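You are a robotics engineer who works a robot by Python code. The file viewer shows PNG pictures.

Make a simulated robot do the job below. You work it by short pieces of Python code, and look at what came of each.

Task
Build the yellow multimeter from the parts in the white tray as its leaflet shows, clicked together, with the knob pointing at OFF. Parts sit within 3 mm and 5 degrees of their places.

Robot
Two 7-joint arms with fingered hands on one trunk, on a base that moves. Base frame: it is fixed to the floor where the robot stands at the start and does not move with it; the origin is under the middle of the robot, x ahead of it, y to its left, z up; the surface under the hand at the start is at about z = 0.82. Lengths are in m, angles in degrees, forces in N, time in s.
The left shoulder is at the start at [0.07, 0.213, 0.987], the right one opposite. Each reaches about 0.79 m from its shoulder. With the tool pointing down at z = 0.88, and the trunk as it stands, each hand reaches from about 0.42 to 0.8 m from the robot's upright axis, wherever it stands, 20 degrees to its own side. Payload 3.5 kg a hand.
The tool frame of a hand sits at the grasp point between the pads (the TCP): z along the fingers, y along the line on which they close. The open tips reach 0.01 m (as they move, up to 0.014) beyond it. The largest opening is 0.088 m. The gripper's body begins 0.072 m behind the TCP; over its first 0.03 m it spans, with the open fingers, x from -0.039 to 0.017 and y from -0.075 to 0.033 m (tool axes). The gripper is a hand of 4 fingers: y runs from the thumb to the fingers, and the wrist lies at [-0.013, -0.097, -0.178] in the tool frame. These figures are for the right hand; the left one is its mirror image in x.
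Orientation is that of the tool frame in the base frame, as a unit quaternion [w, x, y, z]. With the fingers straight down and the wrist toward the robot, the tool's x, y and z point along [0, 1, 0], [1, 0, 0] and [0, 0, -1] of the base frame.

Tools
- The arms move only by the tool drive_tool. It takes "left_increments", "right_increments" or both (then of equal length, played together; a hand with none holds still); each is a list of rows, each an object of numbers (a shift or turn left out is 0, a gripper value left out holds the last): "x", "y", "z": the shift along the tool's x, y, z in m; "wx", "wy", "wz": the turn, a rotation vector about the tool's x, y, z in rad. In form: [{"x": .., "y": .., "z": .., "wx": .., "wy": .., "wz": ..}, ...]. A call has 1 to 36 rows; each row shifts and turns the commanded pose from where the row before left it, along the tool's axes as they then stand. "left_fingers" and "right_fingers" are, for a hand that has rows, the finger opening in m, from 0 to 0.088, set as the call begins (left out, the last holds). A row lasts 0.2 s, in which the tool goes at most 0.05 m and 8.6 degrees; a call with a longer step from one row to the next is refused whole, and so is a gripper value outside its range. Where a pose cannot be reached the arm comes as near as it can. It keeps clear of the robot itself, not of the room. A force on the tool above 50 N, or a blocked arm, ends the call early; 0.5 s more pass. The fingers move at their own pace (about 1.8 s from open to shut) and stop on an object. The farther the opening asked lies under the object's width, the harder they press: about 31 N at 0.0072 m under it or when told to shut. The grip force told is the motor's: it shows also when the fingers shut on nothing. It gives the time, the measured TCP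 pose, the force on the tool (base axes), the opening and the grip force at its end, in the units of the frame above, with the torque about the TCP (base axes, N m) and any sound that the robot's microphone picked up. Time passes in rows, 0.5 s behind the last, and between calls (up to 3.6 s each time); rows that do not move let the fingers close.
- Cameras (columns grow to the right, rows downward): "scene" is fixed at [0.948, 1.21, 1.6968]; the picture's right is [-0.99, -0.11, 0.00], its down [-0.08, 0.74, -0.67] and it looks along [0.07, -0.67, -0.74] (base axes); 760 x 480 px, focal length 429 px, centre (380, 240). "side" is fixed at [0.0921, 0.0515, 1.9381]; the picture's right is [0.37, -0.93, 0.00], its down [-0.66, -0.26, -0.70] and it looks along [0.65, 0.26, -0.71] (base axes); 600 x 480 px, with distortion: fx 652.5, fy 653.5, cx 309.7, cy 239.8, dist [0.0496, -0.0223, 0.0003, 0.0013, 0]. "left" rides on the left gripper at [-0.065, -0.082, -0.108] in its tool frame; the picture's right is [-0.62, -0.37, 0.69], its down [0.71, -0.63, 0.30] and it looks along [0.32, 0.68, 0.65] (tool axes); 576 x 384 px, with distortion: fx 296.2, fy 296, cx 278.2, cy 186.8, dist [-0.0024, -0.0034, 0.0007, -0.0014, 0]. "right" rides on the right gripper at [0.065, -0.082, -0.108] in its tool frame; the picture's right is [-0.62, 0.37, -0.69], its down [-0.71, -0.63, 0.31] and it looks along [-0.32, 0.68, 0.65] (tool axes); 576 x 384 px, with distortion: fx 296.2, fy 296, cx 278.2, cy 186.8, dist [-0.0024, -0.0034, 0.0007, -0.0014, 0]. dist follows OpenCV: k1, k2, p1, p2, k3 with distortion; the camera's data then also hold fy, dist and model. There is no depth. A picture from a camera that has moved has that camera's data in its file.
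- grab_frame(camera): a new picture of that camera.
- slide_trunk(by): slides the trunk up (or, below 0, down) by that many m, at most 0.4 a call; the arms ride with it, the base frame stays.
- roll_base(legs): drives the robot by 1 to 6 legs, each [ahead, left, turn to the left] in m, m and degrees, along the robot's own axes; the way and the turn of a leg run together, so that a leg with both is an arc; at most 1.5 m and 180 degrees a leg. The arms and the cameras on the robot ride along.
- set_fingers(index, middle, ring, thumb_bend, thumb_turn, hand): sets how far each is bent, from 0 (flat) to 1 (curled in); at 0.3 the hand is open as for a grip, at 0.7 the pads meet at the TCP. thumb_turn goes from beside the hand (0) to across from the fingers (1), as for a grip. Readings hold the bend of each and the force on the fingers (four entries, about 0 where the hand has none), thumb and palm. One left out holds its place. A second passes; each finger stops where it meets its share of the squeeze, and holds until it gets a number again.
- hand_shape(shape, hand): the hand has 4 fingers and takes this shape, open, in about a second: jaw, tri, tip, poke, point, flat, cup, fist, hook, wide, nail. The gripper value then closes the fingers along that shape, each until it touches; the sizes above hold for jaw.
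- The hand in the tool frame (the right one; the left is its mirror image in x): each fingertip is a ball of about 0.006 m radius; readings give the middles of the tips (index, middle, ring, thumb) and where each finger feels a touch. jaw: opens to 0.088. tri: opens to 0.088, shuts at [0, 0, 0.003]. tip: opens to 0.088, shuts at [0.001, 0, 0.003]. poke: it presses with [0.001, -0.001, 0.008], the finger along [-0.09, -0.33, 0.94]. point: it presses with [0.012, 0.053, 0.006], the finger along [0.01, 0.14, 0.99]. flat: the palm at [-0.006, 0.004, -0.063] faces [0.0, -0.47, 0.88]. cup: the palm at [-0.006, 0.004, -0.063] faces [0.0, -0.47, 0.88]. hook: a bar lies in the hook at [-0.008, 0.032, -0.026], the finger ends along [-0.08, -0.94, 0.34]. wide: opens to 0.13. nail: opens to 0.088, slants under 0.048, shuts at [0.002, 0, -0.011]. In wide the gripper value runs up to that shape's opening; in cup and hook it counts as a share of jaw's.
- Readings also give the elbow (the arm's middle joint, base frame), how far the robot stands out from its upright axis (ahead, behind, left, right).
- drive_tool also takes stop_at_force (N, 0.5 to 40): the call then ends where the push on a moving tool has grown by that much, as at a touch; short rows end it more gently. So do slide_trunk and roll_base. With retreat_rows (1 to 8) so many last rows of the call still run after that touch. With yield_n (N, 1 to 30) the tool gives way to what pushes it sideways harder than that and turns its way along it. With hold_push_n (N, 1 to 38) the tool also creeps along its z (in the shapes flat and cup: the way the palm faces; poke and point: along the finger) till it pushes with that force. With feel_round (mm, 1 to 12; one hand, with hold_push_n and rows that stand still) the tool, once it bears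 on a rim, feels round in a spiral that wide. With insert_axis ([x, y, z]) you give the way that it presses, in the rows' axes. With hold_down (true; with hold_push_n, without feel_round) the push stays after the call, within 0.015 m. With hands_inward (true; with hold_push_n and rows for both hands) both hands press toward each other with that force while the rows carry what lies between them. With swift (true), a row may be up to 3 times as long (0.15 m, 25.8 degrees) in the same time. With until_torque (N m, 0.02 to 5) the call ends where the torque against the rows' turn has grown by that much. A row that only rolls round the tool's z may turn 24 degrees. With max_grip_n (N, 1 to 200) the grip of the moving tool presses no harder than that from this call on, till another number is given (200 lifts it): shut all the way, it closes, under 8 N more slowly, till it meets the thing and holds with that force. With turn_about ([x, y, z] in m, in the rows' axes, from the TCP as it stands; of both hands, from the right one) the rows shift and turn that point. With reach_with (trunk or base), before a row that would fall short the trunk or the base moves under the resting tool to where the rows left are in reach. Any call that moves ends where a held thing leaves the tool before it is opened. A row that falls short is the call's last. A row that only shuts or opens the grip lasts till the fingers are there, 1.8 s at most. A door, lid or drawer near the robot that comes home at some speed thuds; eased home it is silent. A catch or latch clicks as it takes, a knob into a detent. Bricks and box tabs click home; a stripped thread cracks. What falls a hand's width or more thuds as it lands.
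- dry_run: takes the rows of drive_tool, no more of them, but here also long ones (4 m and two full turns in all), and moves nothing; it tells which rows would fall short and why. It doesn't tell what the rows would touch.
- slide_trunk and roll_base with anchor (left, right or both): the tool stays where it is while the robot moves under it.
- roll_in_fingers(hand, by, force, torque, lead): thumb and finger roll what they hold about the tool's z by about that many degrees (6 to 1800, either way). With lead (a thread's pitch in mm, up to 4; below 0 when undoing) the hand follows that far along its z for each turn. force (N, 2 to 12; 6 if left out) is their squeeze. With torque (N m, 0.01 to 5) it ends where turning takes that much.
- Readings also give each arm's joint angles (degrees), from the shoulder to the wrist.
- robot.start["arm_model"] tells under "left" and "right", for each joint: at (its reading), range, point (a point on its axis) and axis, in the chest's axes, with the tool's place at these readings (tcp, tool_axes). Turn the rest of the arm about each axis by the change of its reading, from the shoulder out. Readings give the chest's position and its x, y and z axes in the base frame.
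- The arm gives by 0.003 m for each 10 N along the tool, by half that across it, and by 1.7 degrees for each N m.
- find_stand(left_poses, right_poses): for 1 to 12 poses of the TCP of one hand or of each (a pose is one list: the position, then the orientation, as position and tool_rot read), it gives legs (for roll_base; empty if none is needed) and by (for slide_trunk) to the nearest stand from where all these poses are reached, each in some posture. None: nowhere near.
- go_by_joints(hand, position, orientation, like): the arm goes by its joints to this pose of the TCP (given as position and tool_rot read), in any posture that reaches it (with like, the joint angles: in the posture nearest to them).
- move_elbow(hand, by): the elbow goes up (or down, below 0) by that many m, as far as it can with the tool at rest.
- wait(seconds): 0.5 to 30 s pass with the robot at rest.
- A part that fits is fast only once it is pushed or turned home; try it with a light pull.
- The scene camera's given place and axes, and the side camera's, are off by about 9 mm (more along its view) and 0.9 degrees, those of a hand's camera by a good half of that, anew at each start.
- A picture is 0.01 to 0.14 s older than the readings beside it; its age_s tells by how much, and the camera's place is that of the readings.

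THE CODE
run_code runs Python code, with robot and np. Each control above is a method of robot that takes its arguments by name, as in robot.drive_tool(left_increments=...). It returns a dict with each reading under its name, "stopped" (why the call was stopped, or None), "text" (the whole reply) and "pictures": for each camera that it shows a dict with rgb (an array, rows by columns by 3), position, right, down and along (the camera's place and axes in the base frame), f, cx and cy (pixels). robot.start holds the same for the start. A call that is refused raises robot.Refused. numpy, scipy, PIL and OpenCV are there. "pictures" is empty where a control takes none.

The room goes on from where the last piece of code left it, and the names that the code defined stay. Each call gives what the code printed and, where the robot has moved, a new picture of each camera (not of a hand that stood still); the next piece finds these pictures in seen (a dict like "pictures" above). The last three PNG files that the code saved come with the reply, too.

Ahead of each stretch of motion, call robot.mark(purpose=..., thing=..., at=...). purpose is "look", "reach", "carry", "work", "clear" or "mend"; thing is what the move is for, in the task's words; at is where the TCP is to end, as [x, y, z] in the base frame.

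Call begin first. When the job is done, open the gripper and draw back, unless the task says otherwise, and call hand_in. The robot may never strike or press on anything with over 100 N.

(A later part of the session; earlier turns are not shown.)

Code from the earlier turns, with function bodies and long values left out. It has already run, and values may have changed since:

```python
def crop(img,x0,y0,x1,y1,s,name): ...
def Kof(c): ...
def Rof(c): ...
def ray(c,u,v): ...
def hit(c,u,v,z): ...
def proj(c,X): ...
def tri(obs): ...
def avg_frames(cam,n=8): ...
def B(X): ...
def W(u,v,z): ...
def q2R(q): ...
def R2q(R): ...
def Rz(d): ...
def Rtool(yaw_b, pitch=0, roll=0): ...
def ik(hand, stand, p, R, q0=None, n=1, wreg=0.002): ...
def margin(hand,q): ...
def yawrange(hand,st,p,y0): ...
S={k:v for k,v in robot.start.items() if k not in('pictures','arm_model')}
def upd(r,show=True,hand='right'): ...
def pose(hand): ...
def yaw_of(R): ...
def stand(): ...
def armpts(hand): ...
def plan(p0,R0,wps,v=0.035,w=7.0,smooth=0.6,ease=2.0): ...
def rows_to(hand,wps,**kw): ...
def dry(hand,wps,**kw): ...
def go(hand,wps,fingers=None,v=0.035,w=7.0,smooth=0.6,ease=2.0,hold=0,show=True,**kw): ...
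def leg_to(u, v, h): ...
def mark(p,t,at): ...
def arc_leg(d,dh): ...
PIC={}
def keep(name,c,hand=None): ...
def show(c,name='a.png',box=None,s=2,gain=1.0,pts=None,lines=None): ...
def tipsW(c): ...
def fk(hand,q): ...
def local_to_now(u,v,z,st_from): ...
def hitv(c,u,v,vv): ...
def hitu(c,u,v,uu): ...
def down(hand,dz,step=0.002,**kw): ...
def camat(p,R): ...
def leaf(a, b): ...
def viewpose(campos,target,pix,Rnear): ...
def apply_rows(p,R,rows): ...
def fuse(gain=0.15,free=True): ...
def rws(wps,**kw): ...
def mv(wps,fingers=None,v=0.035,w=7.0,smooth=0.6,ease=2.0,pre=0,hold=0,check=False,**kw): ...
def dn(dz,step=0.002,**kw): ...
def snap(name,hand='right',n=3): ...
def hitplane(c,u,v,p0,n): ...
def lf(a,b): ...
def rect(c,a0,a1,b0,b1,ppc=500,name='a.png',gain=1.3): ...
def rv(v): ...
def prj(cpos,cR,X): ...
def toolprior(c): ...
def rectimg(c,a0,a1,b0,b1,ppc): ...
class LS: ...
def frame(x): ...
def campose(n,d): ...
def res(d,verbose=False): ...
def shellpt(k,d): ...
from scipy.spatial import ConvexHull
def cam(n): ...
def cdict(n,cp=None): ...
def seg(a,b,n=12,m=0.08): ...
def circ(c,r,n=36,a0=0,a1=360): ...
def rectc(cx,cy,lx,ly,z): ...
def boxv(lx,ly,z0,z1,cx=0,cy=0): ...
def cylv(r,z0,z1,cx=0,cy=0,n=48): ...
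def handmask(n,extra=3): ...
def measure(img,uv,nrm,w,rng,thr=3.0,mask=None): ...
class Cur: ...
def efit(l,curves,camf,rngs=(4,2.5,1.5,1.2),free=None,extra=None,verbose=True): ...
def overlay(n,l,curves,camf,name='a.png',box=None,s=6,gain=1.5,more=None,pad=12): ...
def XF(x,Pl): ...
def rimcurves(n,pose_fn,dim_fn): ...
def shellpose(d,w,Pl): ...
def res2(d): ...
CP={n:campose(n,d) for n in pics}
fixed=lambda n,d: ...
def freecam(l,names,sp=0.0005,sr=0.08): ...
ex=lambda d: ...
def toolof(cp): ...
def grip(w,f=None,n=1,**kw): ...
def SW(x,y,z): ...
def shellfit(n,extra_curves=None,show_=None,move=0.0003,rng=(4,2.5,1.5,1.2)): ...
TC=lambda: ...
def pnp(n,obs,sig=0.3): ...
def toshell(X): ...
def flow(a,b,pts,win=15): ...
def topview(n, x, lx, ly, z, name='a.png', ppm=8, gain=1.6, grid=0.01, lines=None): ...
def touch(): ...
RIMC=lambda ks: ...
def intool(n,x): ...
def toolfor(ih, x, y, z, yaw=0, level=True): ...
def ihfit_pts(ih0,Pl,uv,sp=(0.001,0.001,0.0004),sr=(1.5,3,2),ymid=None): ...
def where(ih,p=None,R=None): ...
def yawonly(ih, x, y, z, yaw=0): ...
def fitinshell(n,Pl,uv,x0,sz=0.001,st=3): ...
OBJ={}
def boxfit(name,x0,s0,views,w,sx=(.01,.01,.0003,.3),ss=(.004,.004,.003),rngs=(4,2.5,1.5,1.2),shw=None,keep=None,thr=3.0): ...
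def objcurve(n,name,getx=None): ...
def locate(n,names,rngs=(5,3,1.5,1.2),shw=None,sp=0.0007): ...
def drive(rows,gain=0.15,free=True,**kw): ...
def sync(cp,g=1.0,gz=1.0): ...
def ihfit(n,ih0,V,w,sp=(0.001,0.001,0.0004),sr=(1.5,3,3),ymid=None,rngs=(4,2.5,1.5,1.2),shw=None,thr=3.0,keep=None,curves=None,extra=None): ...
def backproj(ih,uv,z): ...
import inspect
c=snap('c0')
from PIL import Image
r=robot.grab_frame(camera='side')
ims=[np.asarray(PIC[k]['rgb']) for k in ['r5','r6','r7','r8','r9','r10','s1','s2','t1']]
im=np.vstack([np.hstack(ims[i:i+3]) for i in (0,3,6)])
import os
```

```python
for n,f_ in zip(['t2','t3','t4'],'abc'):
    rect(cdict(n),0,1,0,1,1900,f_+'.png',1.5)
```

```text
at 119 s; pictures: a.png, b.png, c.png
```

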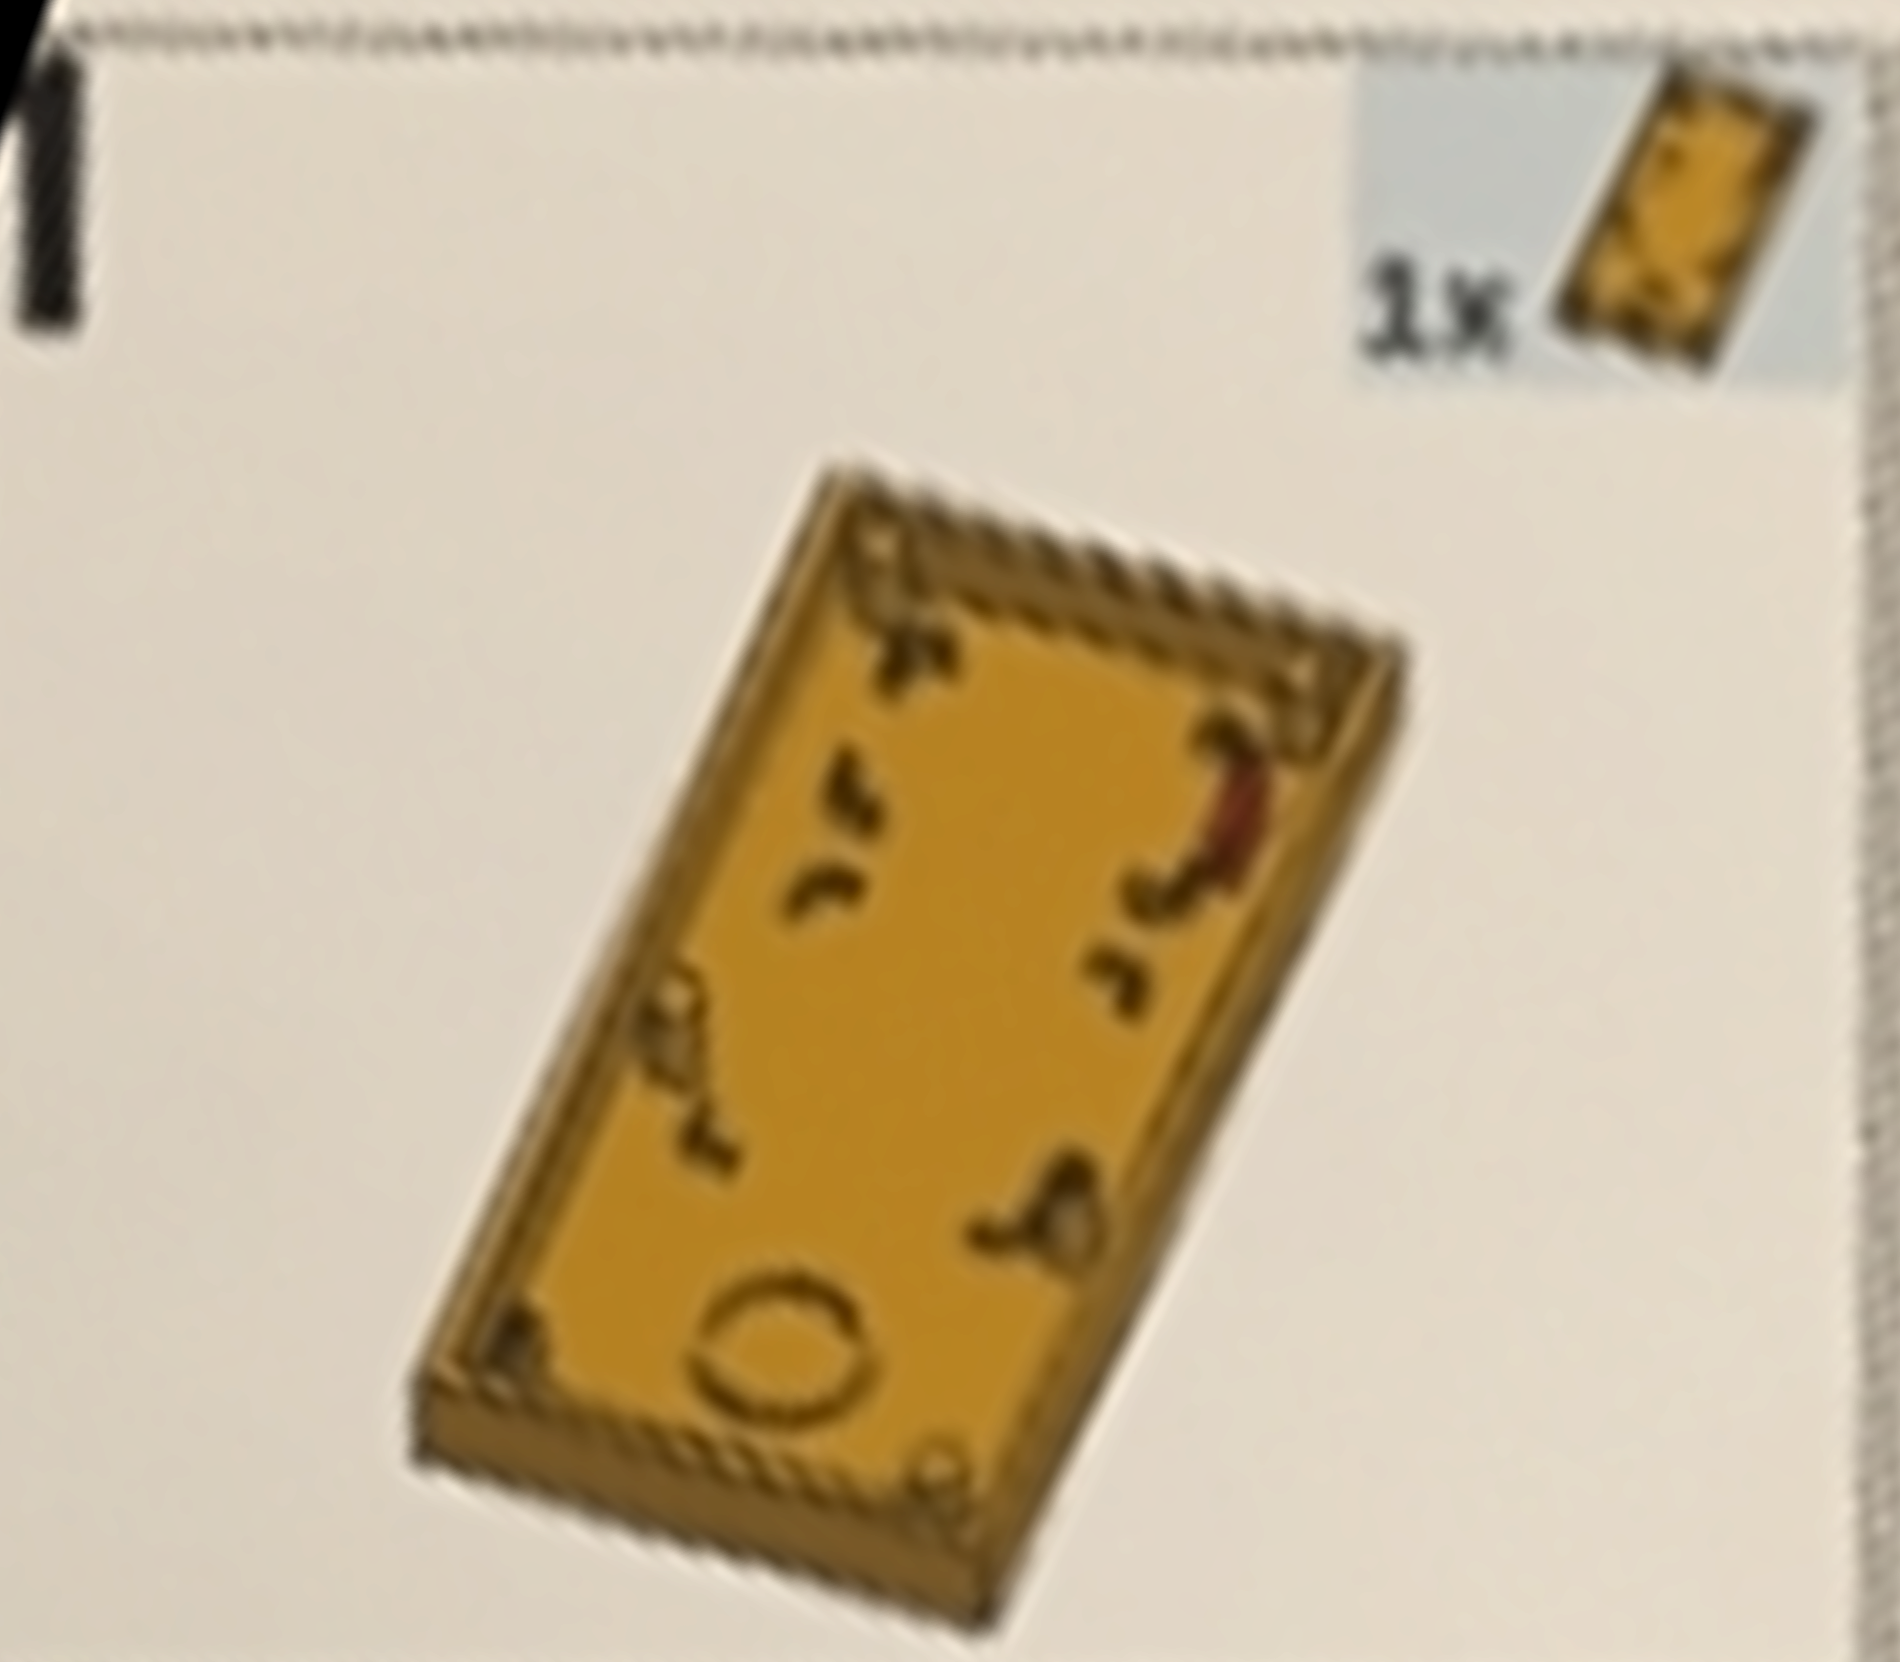

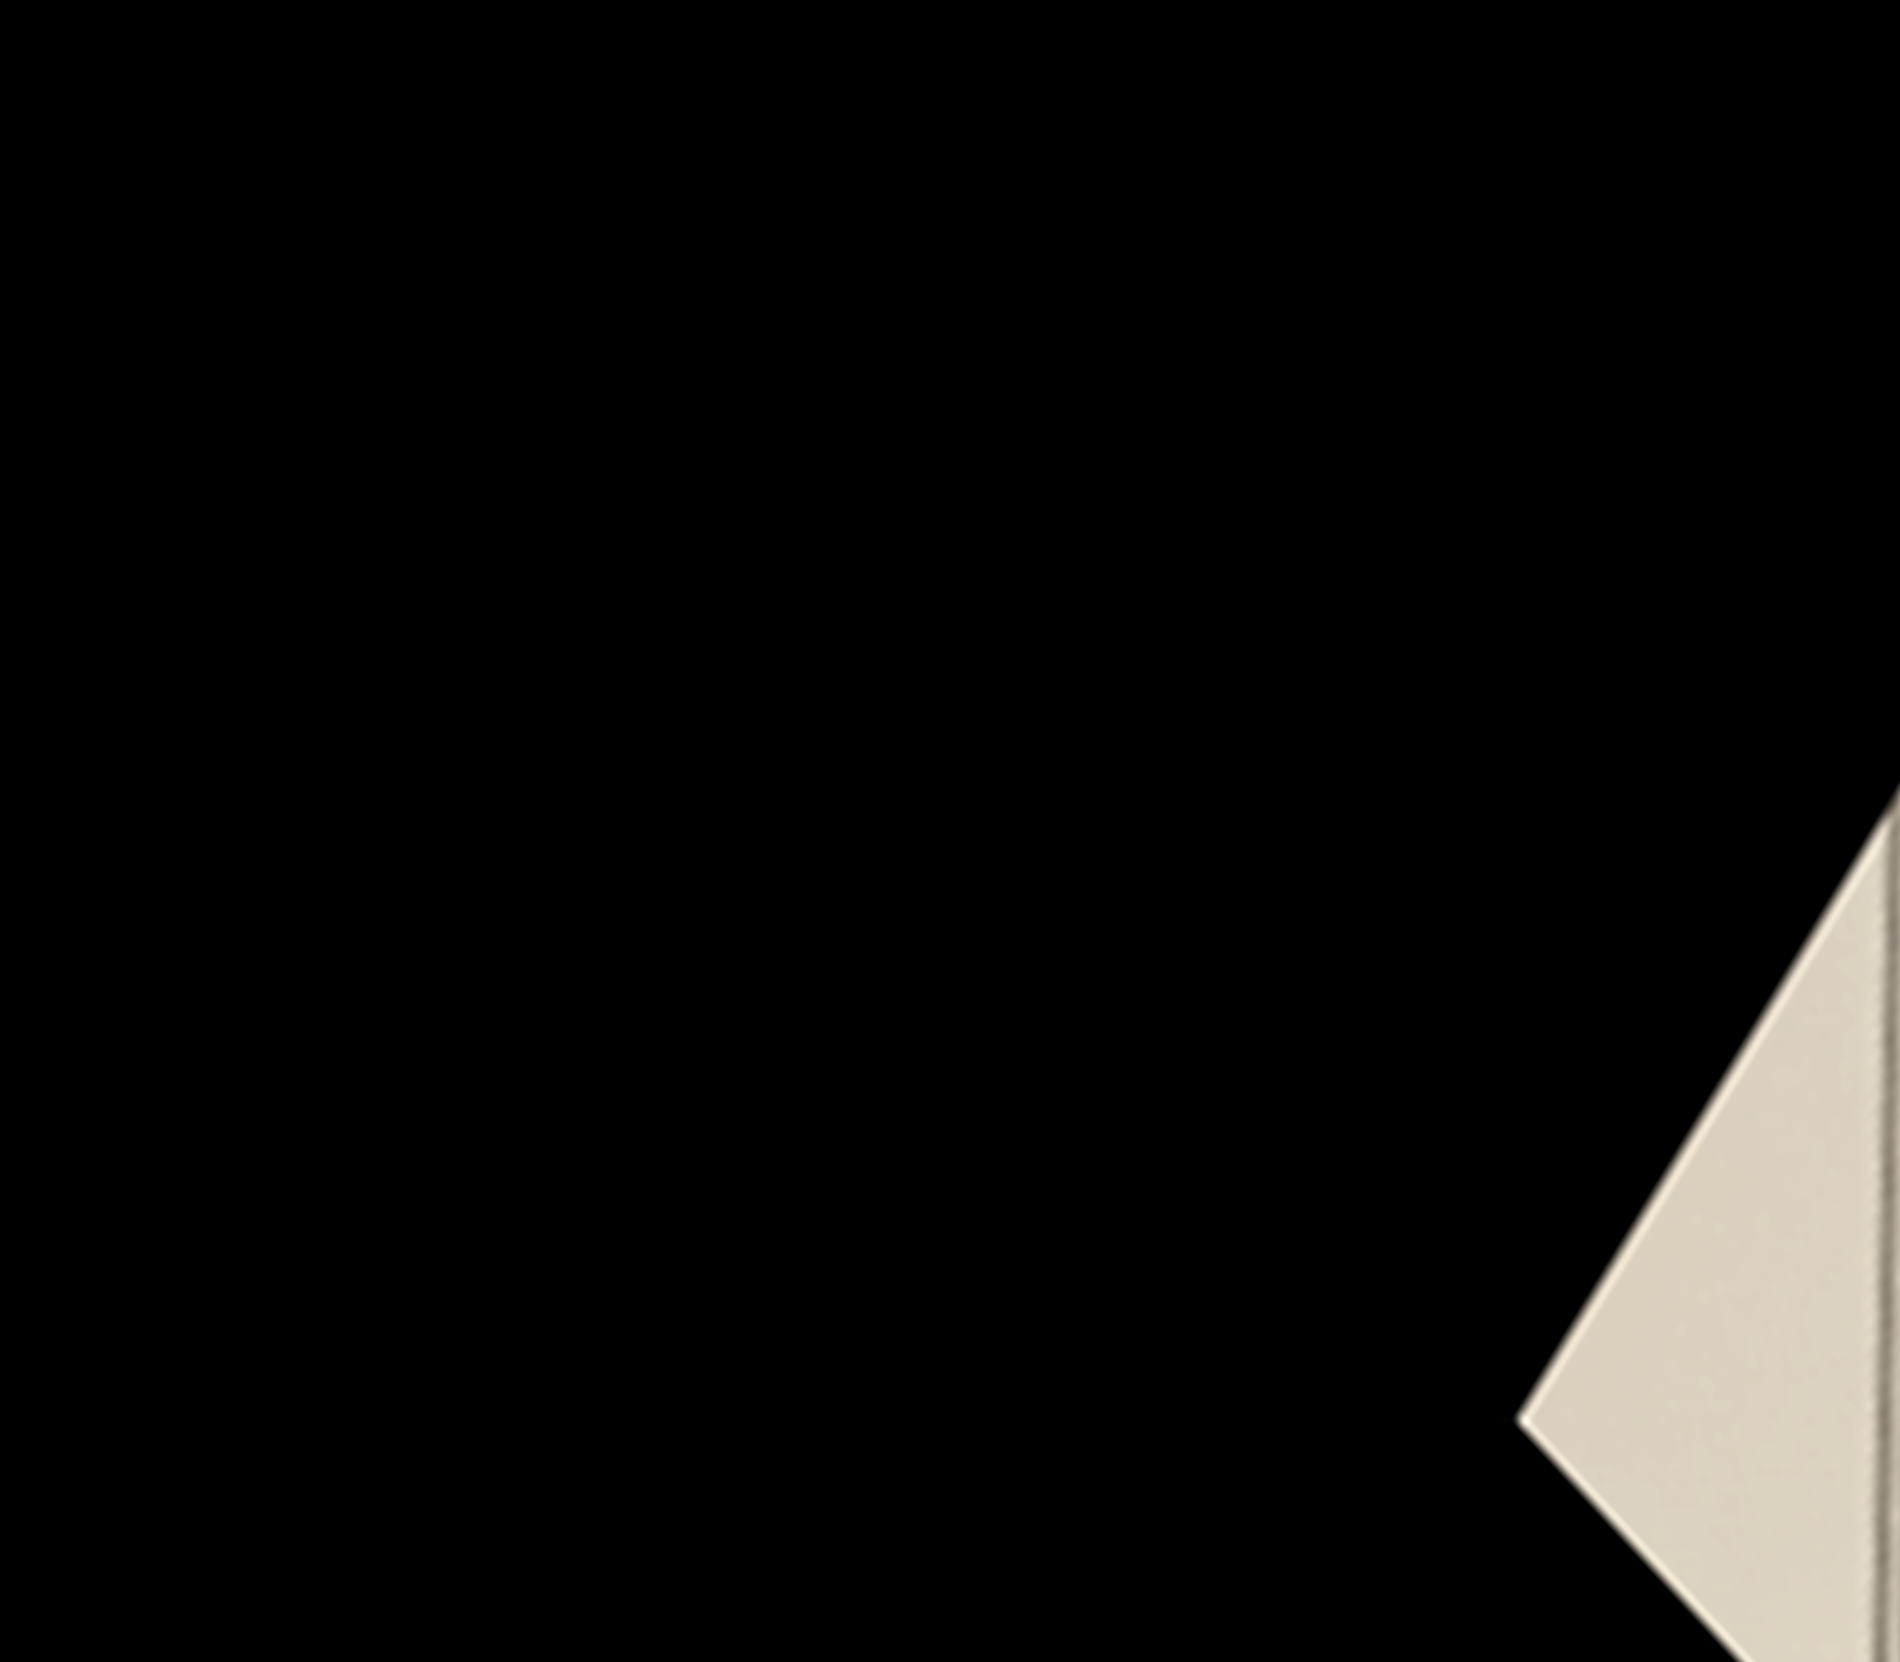

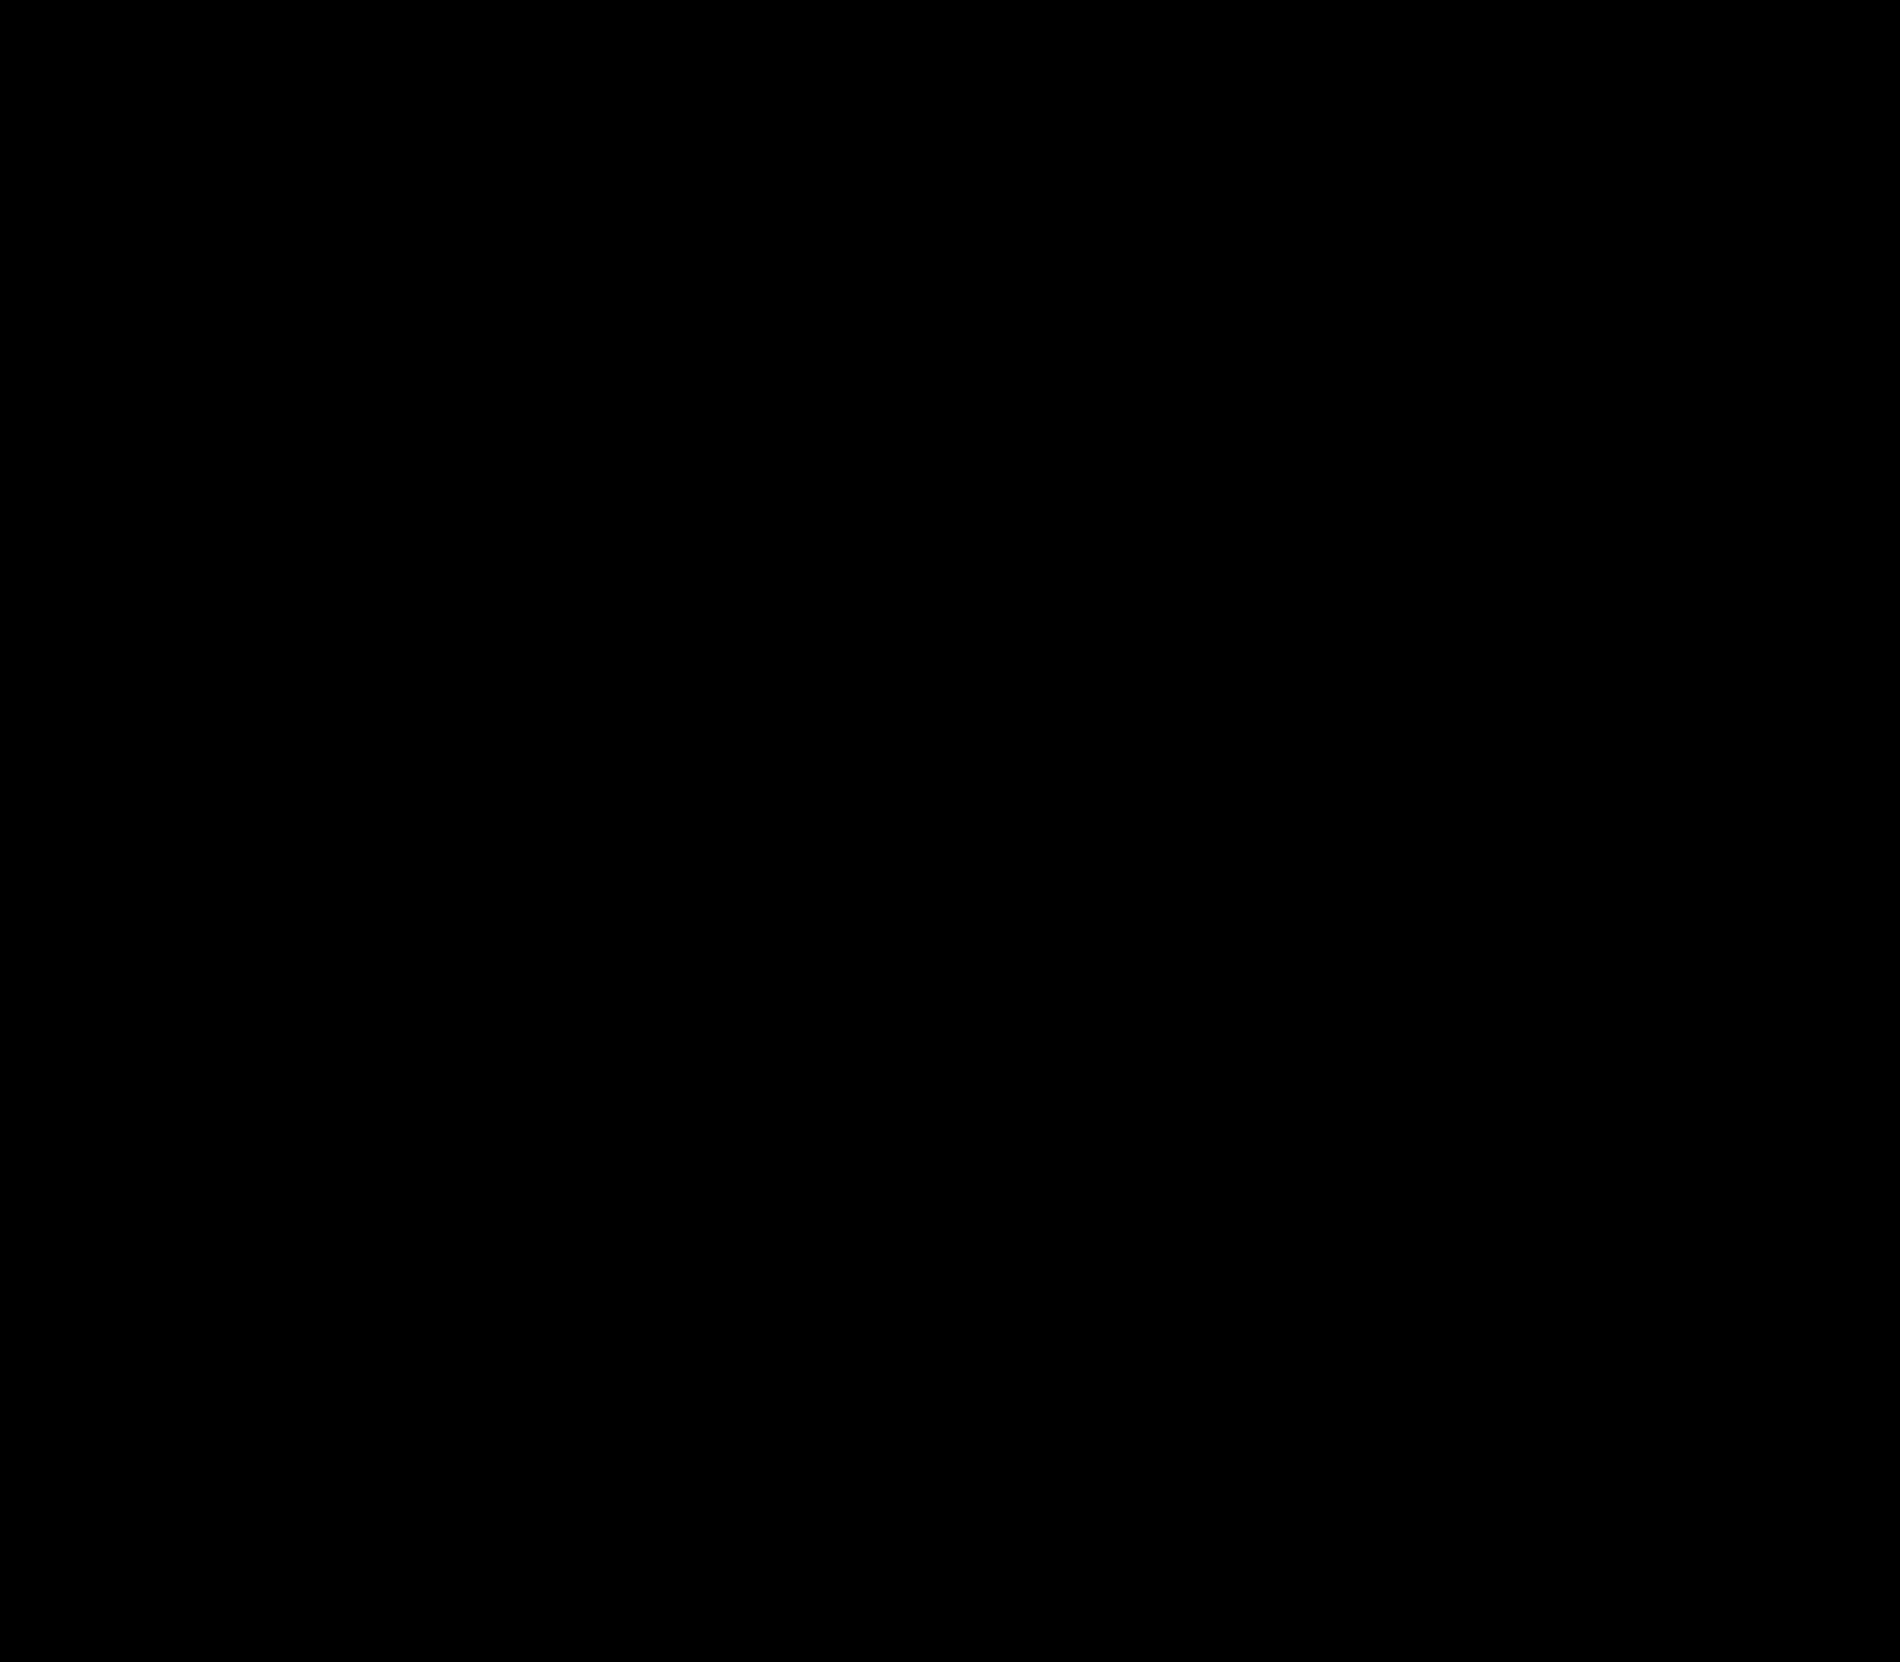

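```python
rect(cdict('t2'),0,3,0,2,480,'a.png',1.5)
rect(cdict('t3'),1,4,0,2,480,'b.png',1.5)
rect(cdict('t4'),0,4,1,3,400,'c.png',1.5)
```

```text
at 119 s; pictures: a.png, b.png, c.png
```

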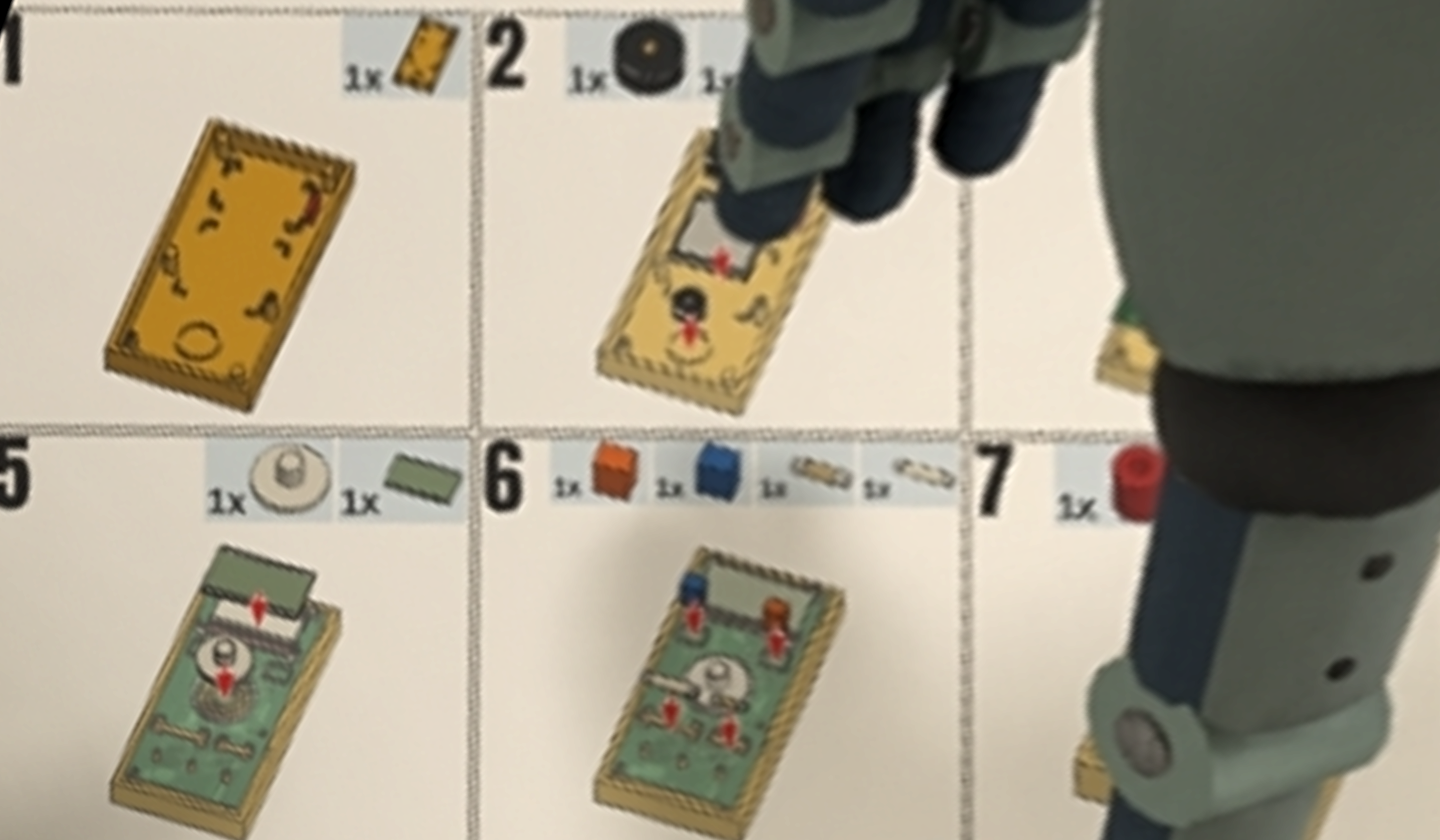

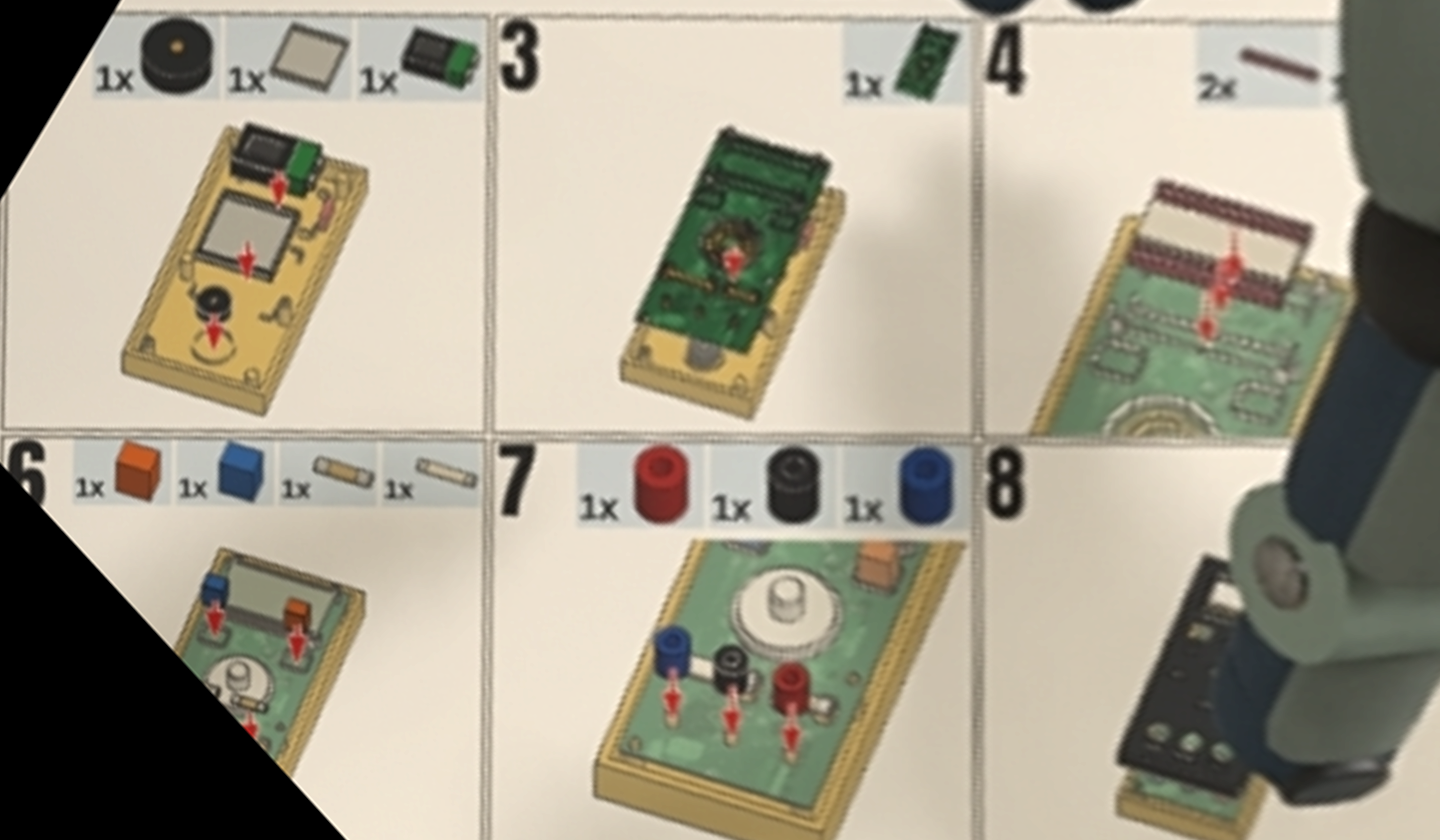

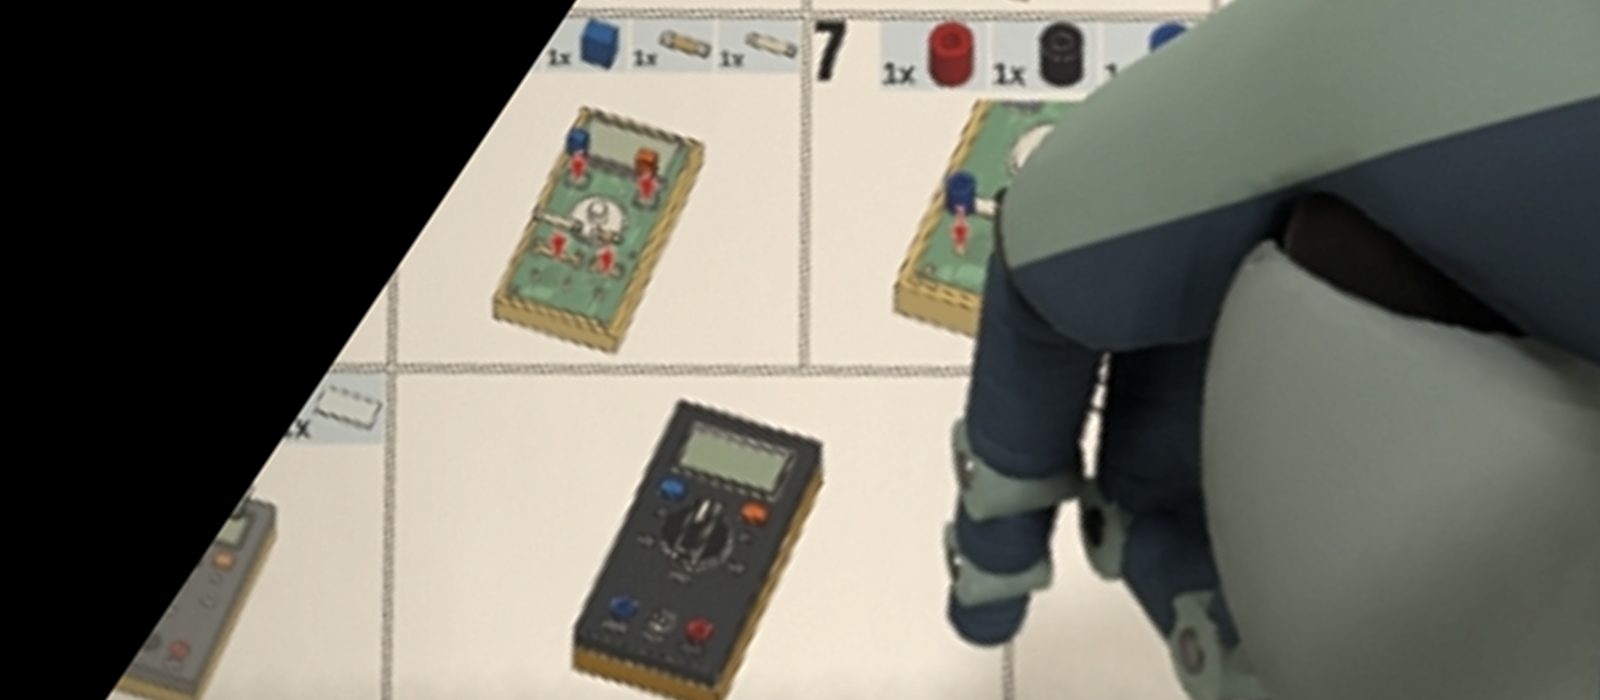

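```python
PC=W(0.58,1.232,0.8325)
for n in PIC:
    if PIC[n].get('hand')=='right' and n[0] in 'stbha':
        p,R=cam(n); pts=np.array([W(0.58+a,1.232+b,0.8325) for a in(-.075,0,.075) for b in(-.036,.036)])
        uv=prj(p,R,pts); z=(pts-p)@R[:,2]; m=handmask(n)
        ok=[(z[i]>0.03 and 0<uv[i,0]<575 and 0<uv[i,1]<383 and m[int(uv[i,1]),int(uv[i,0])]==0)*1 for i in range(6)]
        if sum(ok): print(n,n in CP,ok,B(p).round(3))
ims=[topview(n,[0.58,1.232,0.8325,0],(-0.09,0.09),(-0.05,0.05),0,None,ppm=4,gain=1.5) for n in ['t1','h1','h2','h3']]
Image.fromarray(np.hstack(ims)).save('a.png')
```

```text
t1 True [np.int64(0), np.int64(0), np.int64(0), np.int64(1), np.int64(1), np.int64(1)] [0.505 1.206 1.048]
t4 True [np.int64(0), np.int64(0), np.int64(1), np.int64(0), np.int64(1), np.int64(0)] [0.504 1.086 1.038]
b1 True [np.int64(1), np.int64(1), np.int64(1), np.int64(1), np.int64(0), np.int64(0)] [0.462 0.974 0.97 ]
b2 False [np.int64(1), np.int64(1), np.int64(1), np.int64(1), np.int64(0), np.int64(0)] [0.464 0.975 0.943]
b3 True [np.int64(1), np.int64(1), np.int64(1), np.int64(1), np.int64(0), np.int64(0)] [0.463 0.975 0.943]
b4 False [np.int64(1), np.int64(1), np.int64(1), np.int64(1), np.int64(0), np.int64(0)] [0.463 0.976 0.979]
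b5 True [np.int64(0), np.int64(0), np.int64(0), np.int64(1), np.int64(0), np.int64(0)] [0.437 1.365 0.952]
b6 True [np.int64(0), np.int64(0), np.int64(0), np.int64(0), np.int64(0), np.int64(1)] [0.44  1.366 0.947]
b7 True [np.int64(0), np.int64(0), np.int64(0), np.int64(0), np.int64(0), np.int64(1)] [0.438 1.365 0.947]
b8 True [np.int64(0), np.int64(0), np.int64(0), np.int64(0), np.int64(0), np.int64(1)] [0.438 1.365 0.943]
b9 False [np.int64(0), np.int64(0), np.int64(0), np.int64(0), np.int64(0), np.int64(1)] [0.439 1.365 0.945]
b10 True [np.int64(0), np.int64(1), np.int64(0), np.int64(0), np.int64(0), np.int64(0)] [0.439 1.365 0.983]
h1 True [np.int64(0), np.int64(1), np.int64(1), np.int64(0), np.int64(0), np.int64(0)] [0.396 1.395 0.97 ]
h2 True [np.int64(0), np.int64(1), np.int64(1), np.int64(0), np.int64(0), np.int64(0)] [0.395 1.394 0.941]
h3 True [np.int64(0), np.int64(1), np.int64(1), np.int64(0), np.int64(0), np.int64(0)] [0.397 1.395 0.942]
h4 False [np.int64(0), np.int64(1), np.int64(1), np.int64(0), np.int64(0), np.int64(0)] [0.397 1.395 0.952]
at 119 s; pictures: a.png
```

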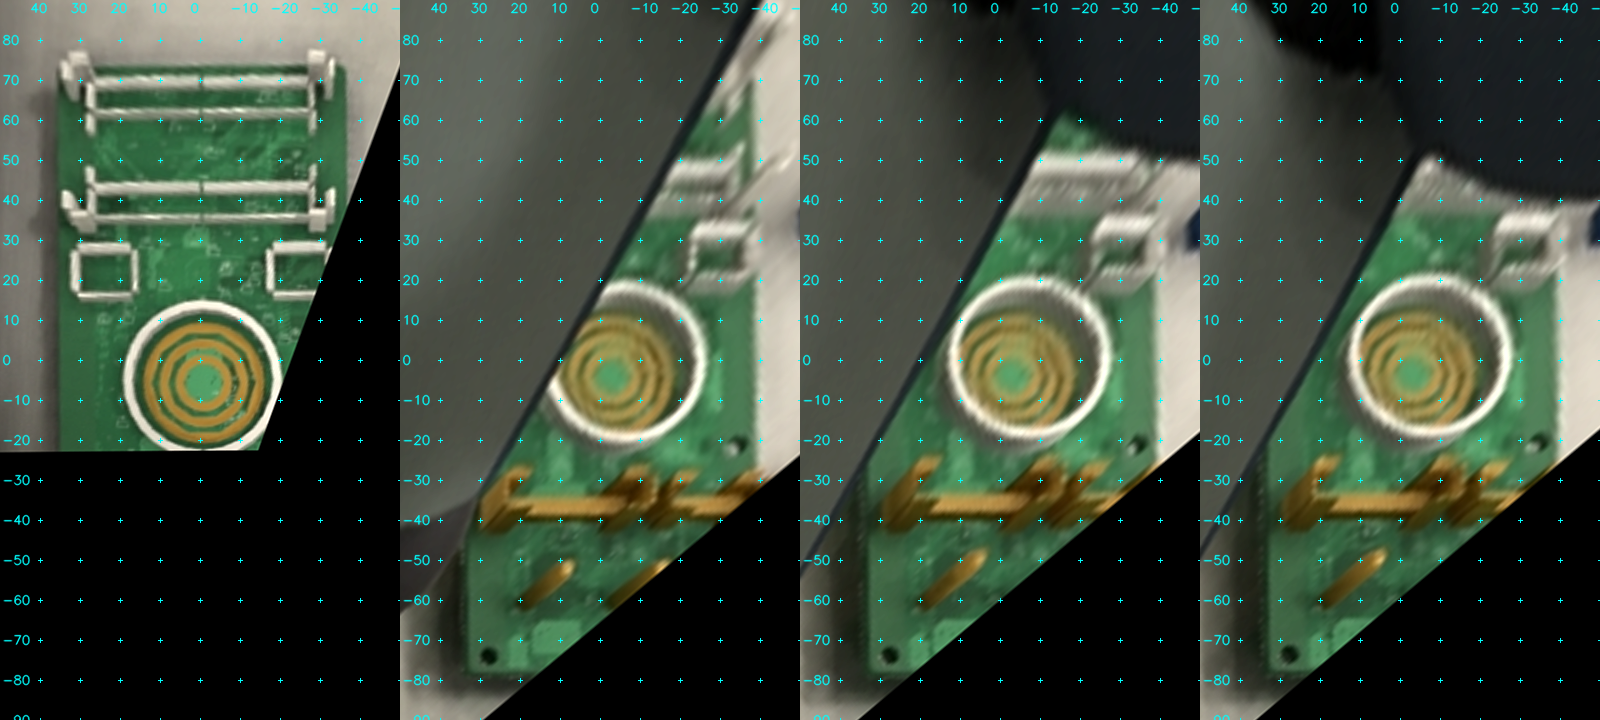

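```python
ims=[topview(n,[0.58,1.232,0.8345,0],(-0.09,0.09),(-0.05,0.05),0,None,ppm=4,gain=1.5) for n in ['t1','t4','b1','h2']]
Image.fromarray(np.hstack(ims)).save('a.png')
show(PIC['s1'],'b.png',(60,100,240,290),6,1.5)
```

```text
at 119 s; pictures: a.png, b.png
```

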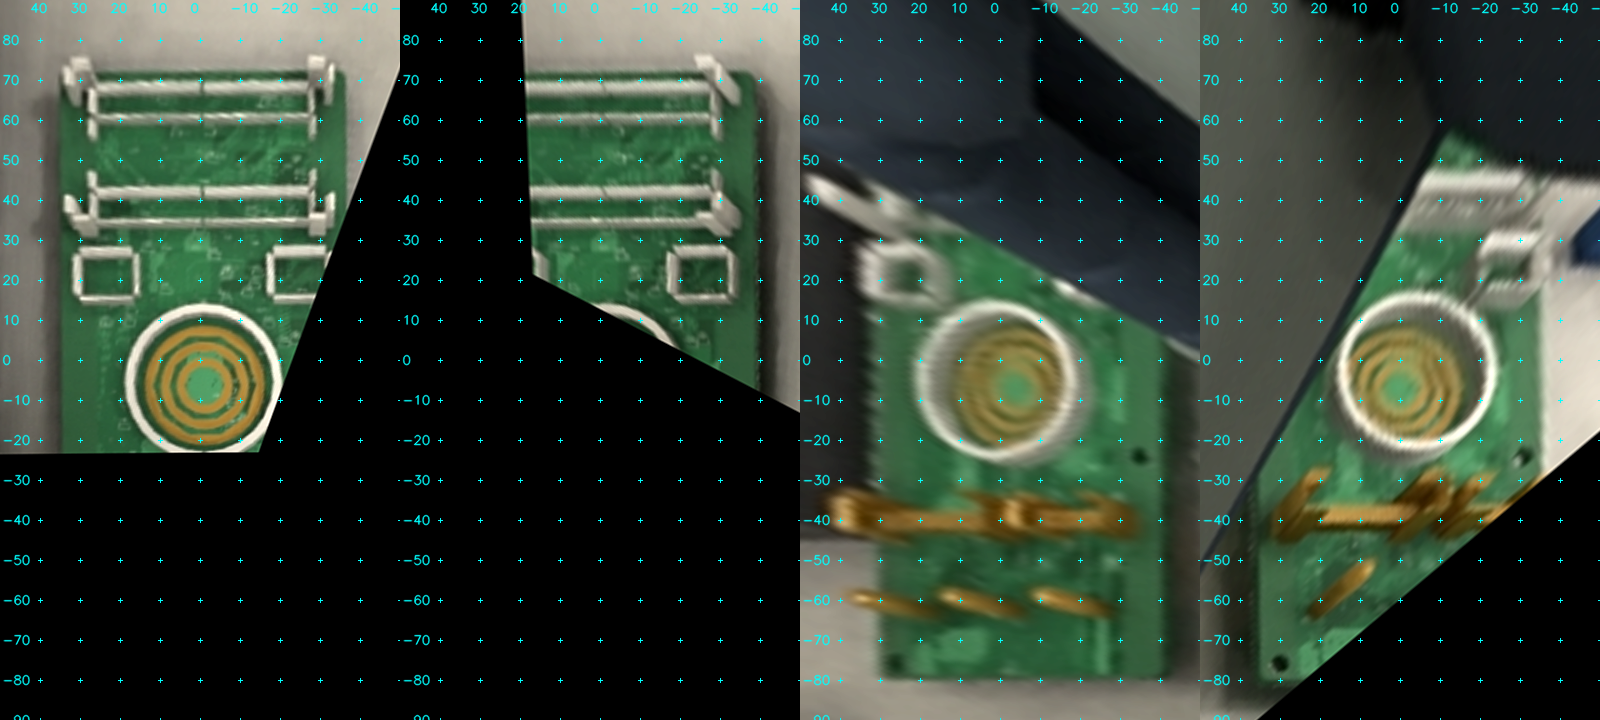

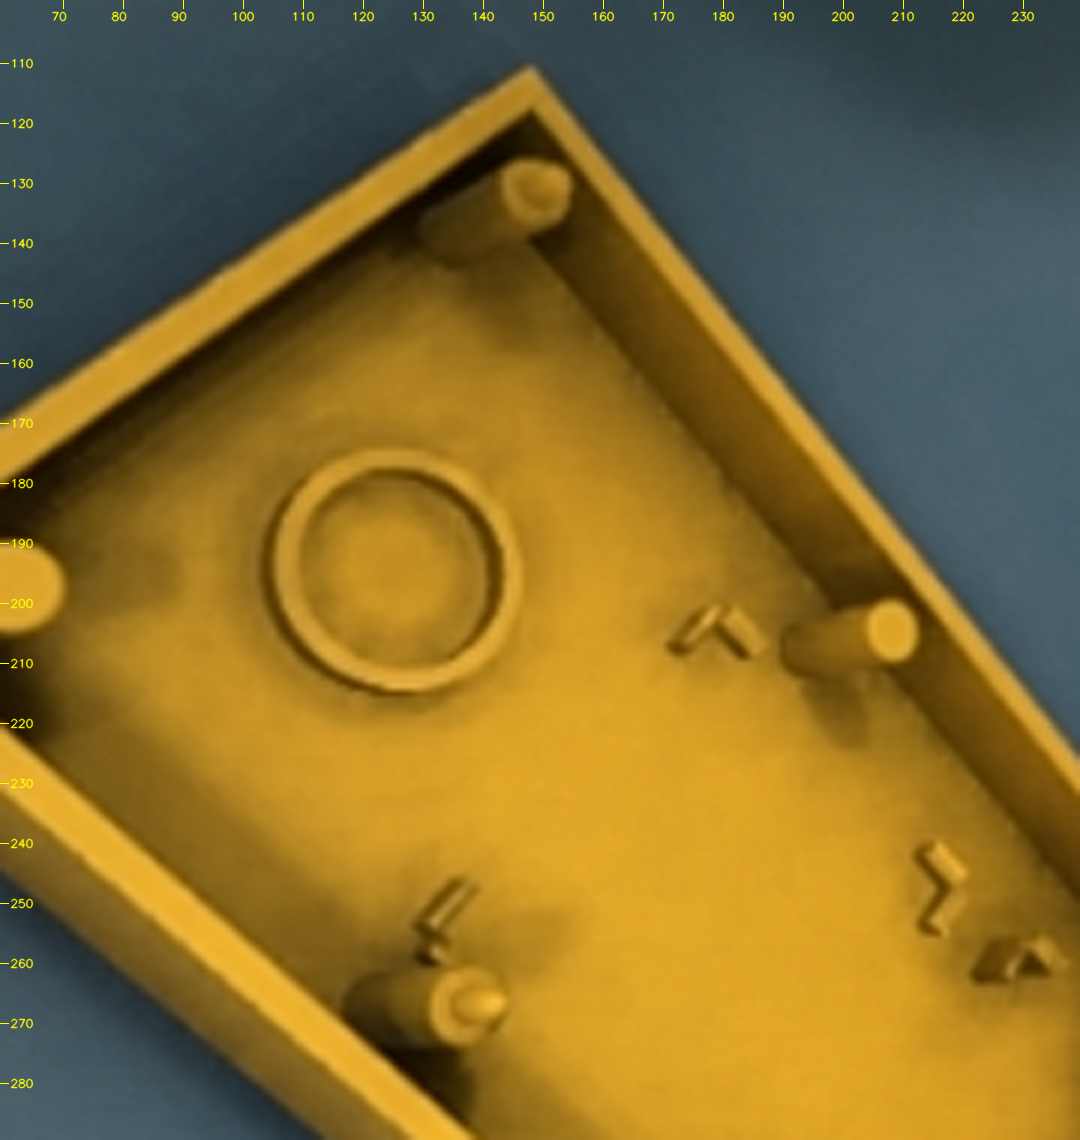

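```python
views=['t1','t4','b1','b3','h1','h2','h3']
l=LS(); l.add('x',[0.577,1.2312,0.8335,0],[.003,.003,.002,.05]); l.add('s',[0.152,0.072,0.0016],[.002,.002,.0002]); l.add('ring',[-0.002,0.0,0.0035,0.0195,0.0175],[.002,.0002,.002,.001,.001])
cf=freecam(l,views,0.0006,0.1)
cs=[]
for n in views:
    cs.append(Cur(n,lambda d:XF(d['x'],boxv(d['s'][0],d['s'][1],-d['s'][2],0)),(1,-0.5,0.3),hull=True))
    cs.append(Cur(n,lambda d:XF(d['x'],circ([d['ring'][0],d['ring'][1],d['ring'][2]],d['ring'][3],40)),(1,0,0)))
    cs.append(Cur(n,lambda d:XF(d['x'],circ([d['ring'][0],d['ring'][1],d['ring'][2]],d['ring'][4],40)),(-1,0,0)))
d=efit(l,cs,cf,rngs=(3,2,1.5,1.2))
for k in ['x','s','ring']: print(k,d[k].round(5),l.sd[k].round(5))
for n in views: print(n,(B(d['dp'+n])*1e3).round(2))
def ov(n,l,cs,cf,name,s=4,gain=1.5,box=None):
    cp=cf(n,l.v); L=[]
    for c in cs:
        if c.pic!=n: continue
        uv=prj(*cp,c.fn(l.v))
        if c.hull: h=ConvexHull(uv).vertices; uv=uv[np.r_[h,h[0]]]
        L.append(uv)
    al=np.concatenate(L)
    if box is None: box=(max(al[:,0].min()-10,0),max(al[:,1].min()-10,0),min(al[:,0].max()+10,576),min(al[:,1].max()+10,384))
    if s is None: s=min(9,1000/max(box[2]-box[0],box[3]-box[1]))
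    show(PIC[n],name,box,s,gain,lines=L)
ov('t1',l,cs,cf,'a.png',None); ov('h2',l,cs,cf,'b.png',None); ov('b1',l,cs,cf,'c.png',None)
```

```text
fit b1 n 129 med|e| 0.22 rms 0.37
  fit b3 n 138 med|e| 0.24 rms 0.33
  fit h1 n 80 med|e| 0.17 rms 0.23
  fit h2 n 105 med|e| 0.16 rms 0.22
  fit h3 n 103 med|e| 0.16 rms 0.22
  fit t1 n 103 med|e| 0.17 rms 0.31
  fit t4 n 63 med|e| 0.15 rms 0.28
x [ 0.5758  1.23    0.8345 -0.0011] [0.0003 0.0003 0.0003 0.0014]
s [0.1487 0.0713 0.0013] [0.0003 0.0002 0.0001]
ring [-0.0016  0.0006  0.0018  0.0195  0.017 ] [0.0001 0.0001 0.0001 0.     0.    ]
t1 [ 0.12 -0.39 -0.02]
t4 [ 0.43  1.47 -0.38]
b1 [ 0.13 -0.36  0.4 ]
b3 [-0.09 -0.6   0.2 ]
h1 [-0.15 -0.   -0.15]
h2 [-0.03  0.07  0.01]
h3 [-0.31 -0.08 -0.05]
at 119 s; pictures: a.png, b.png, c.png
```

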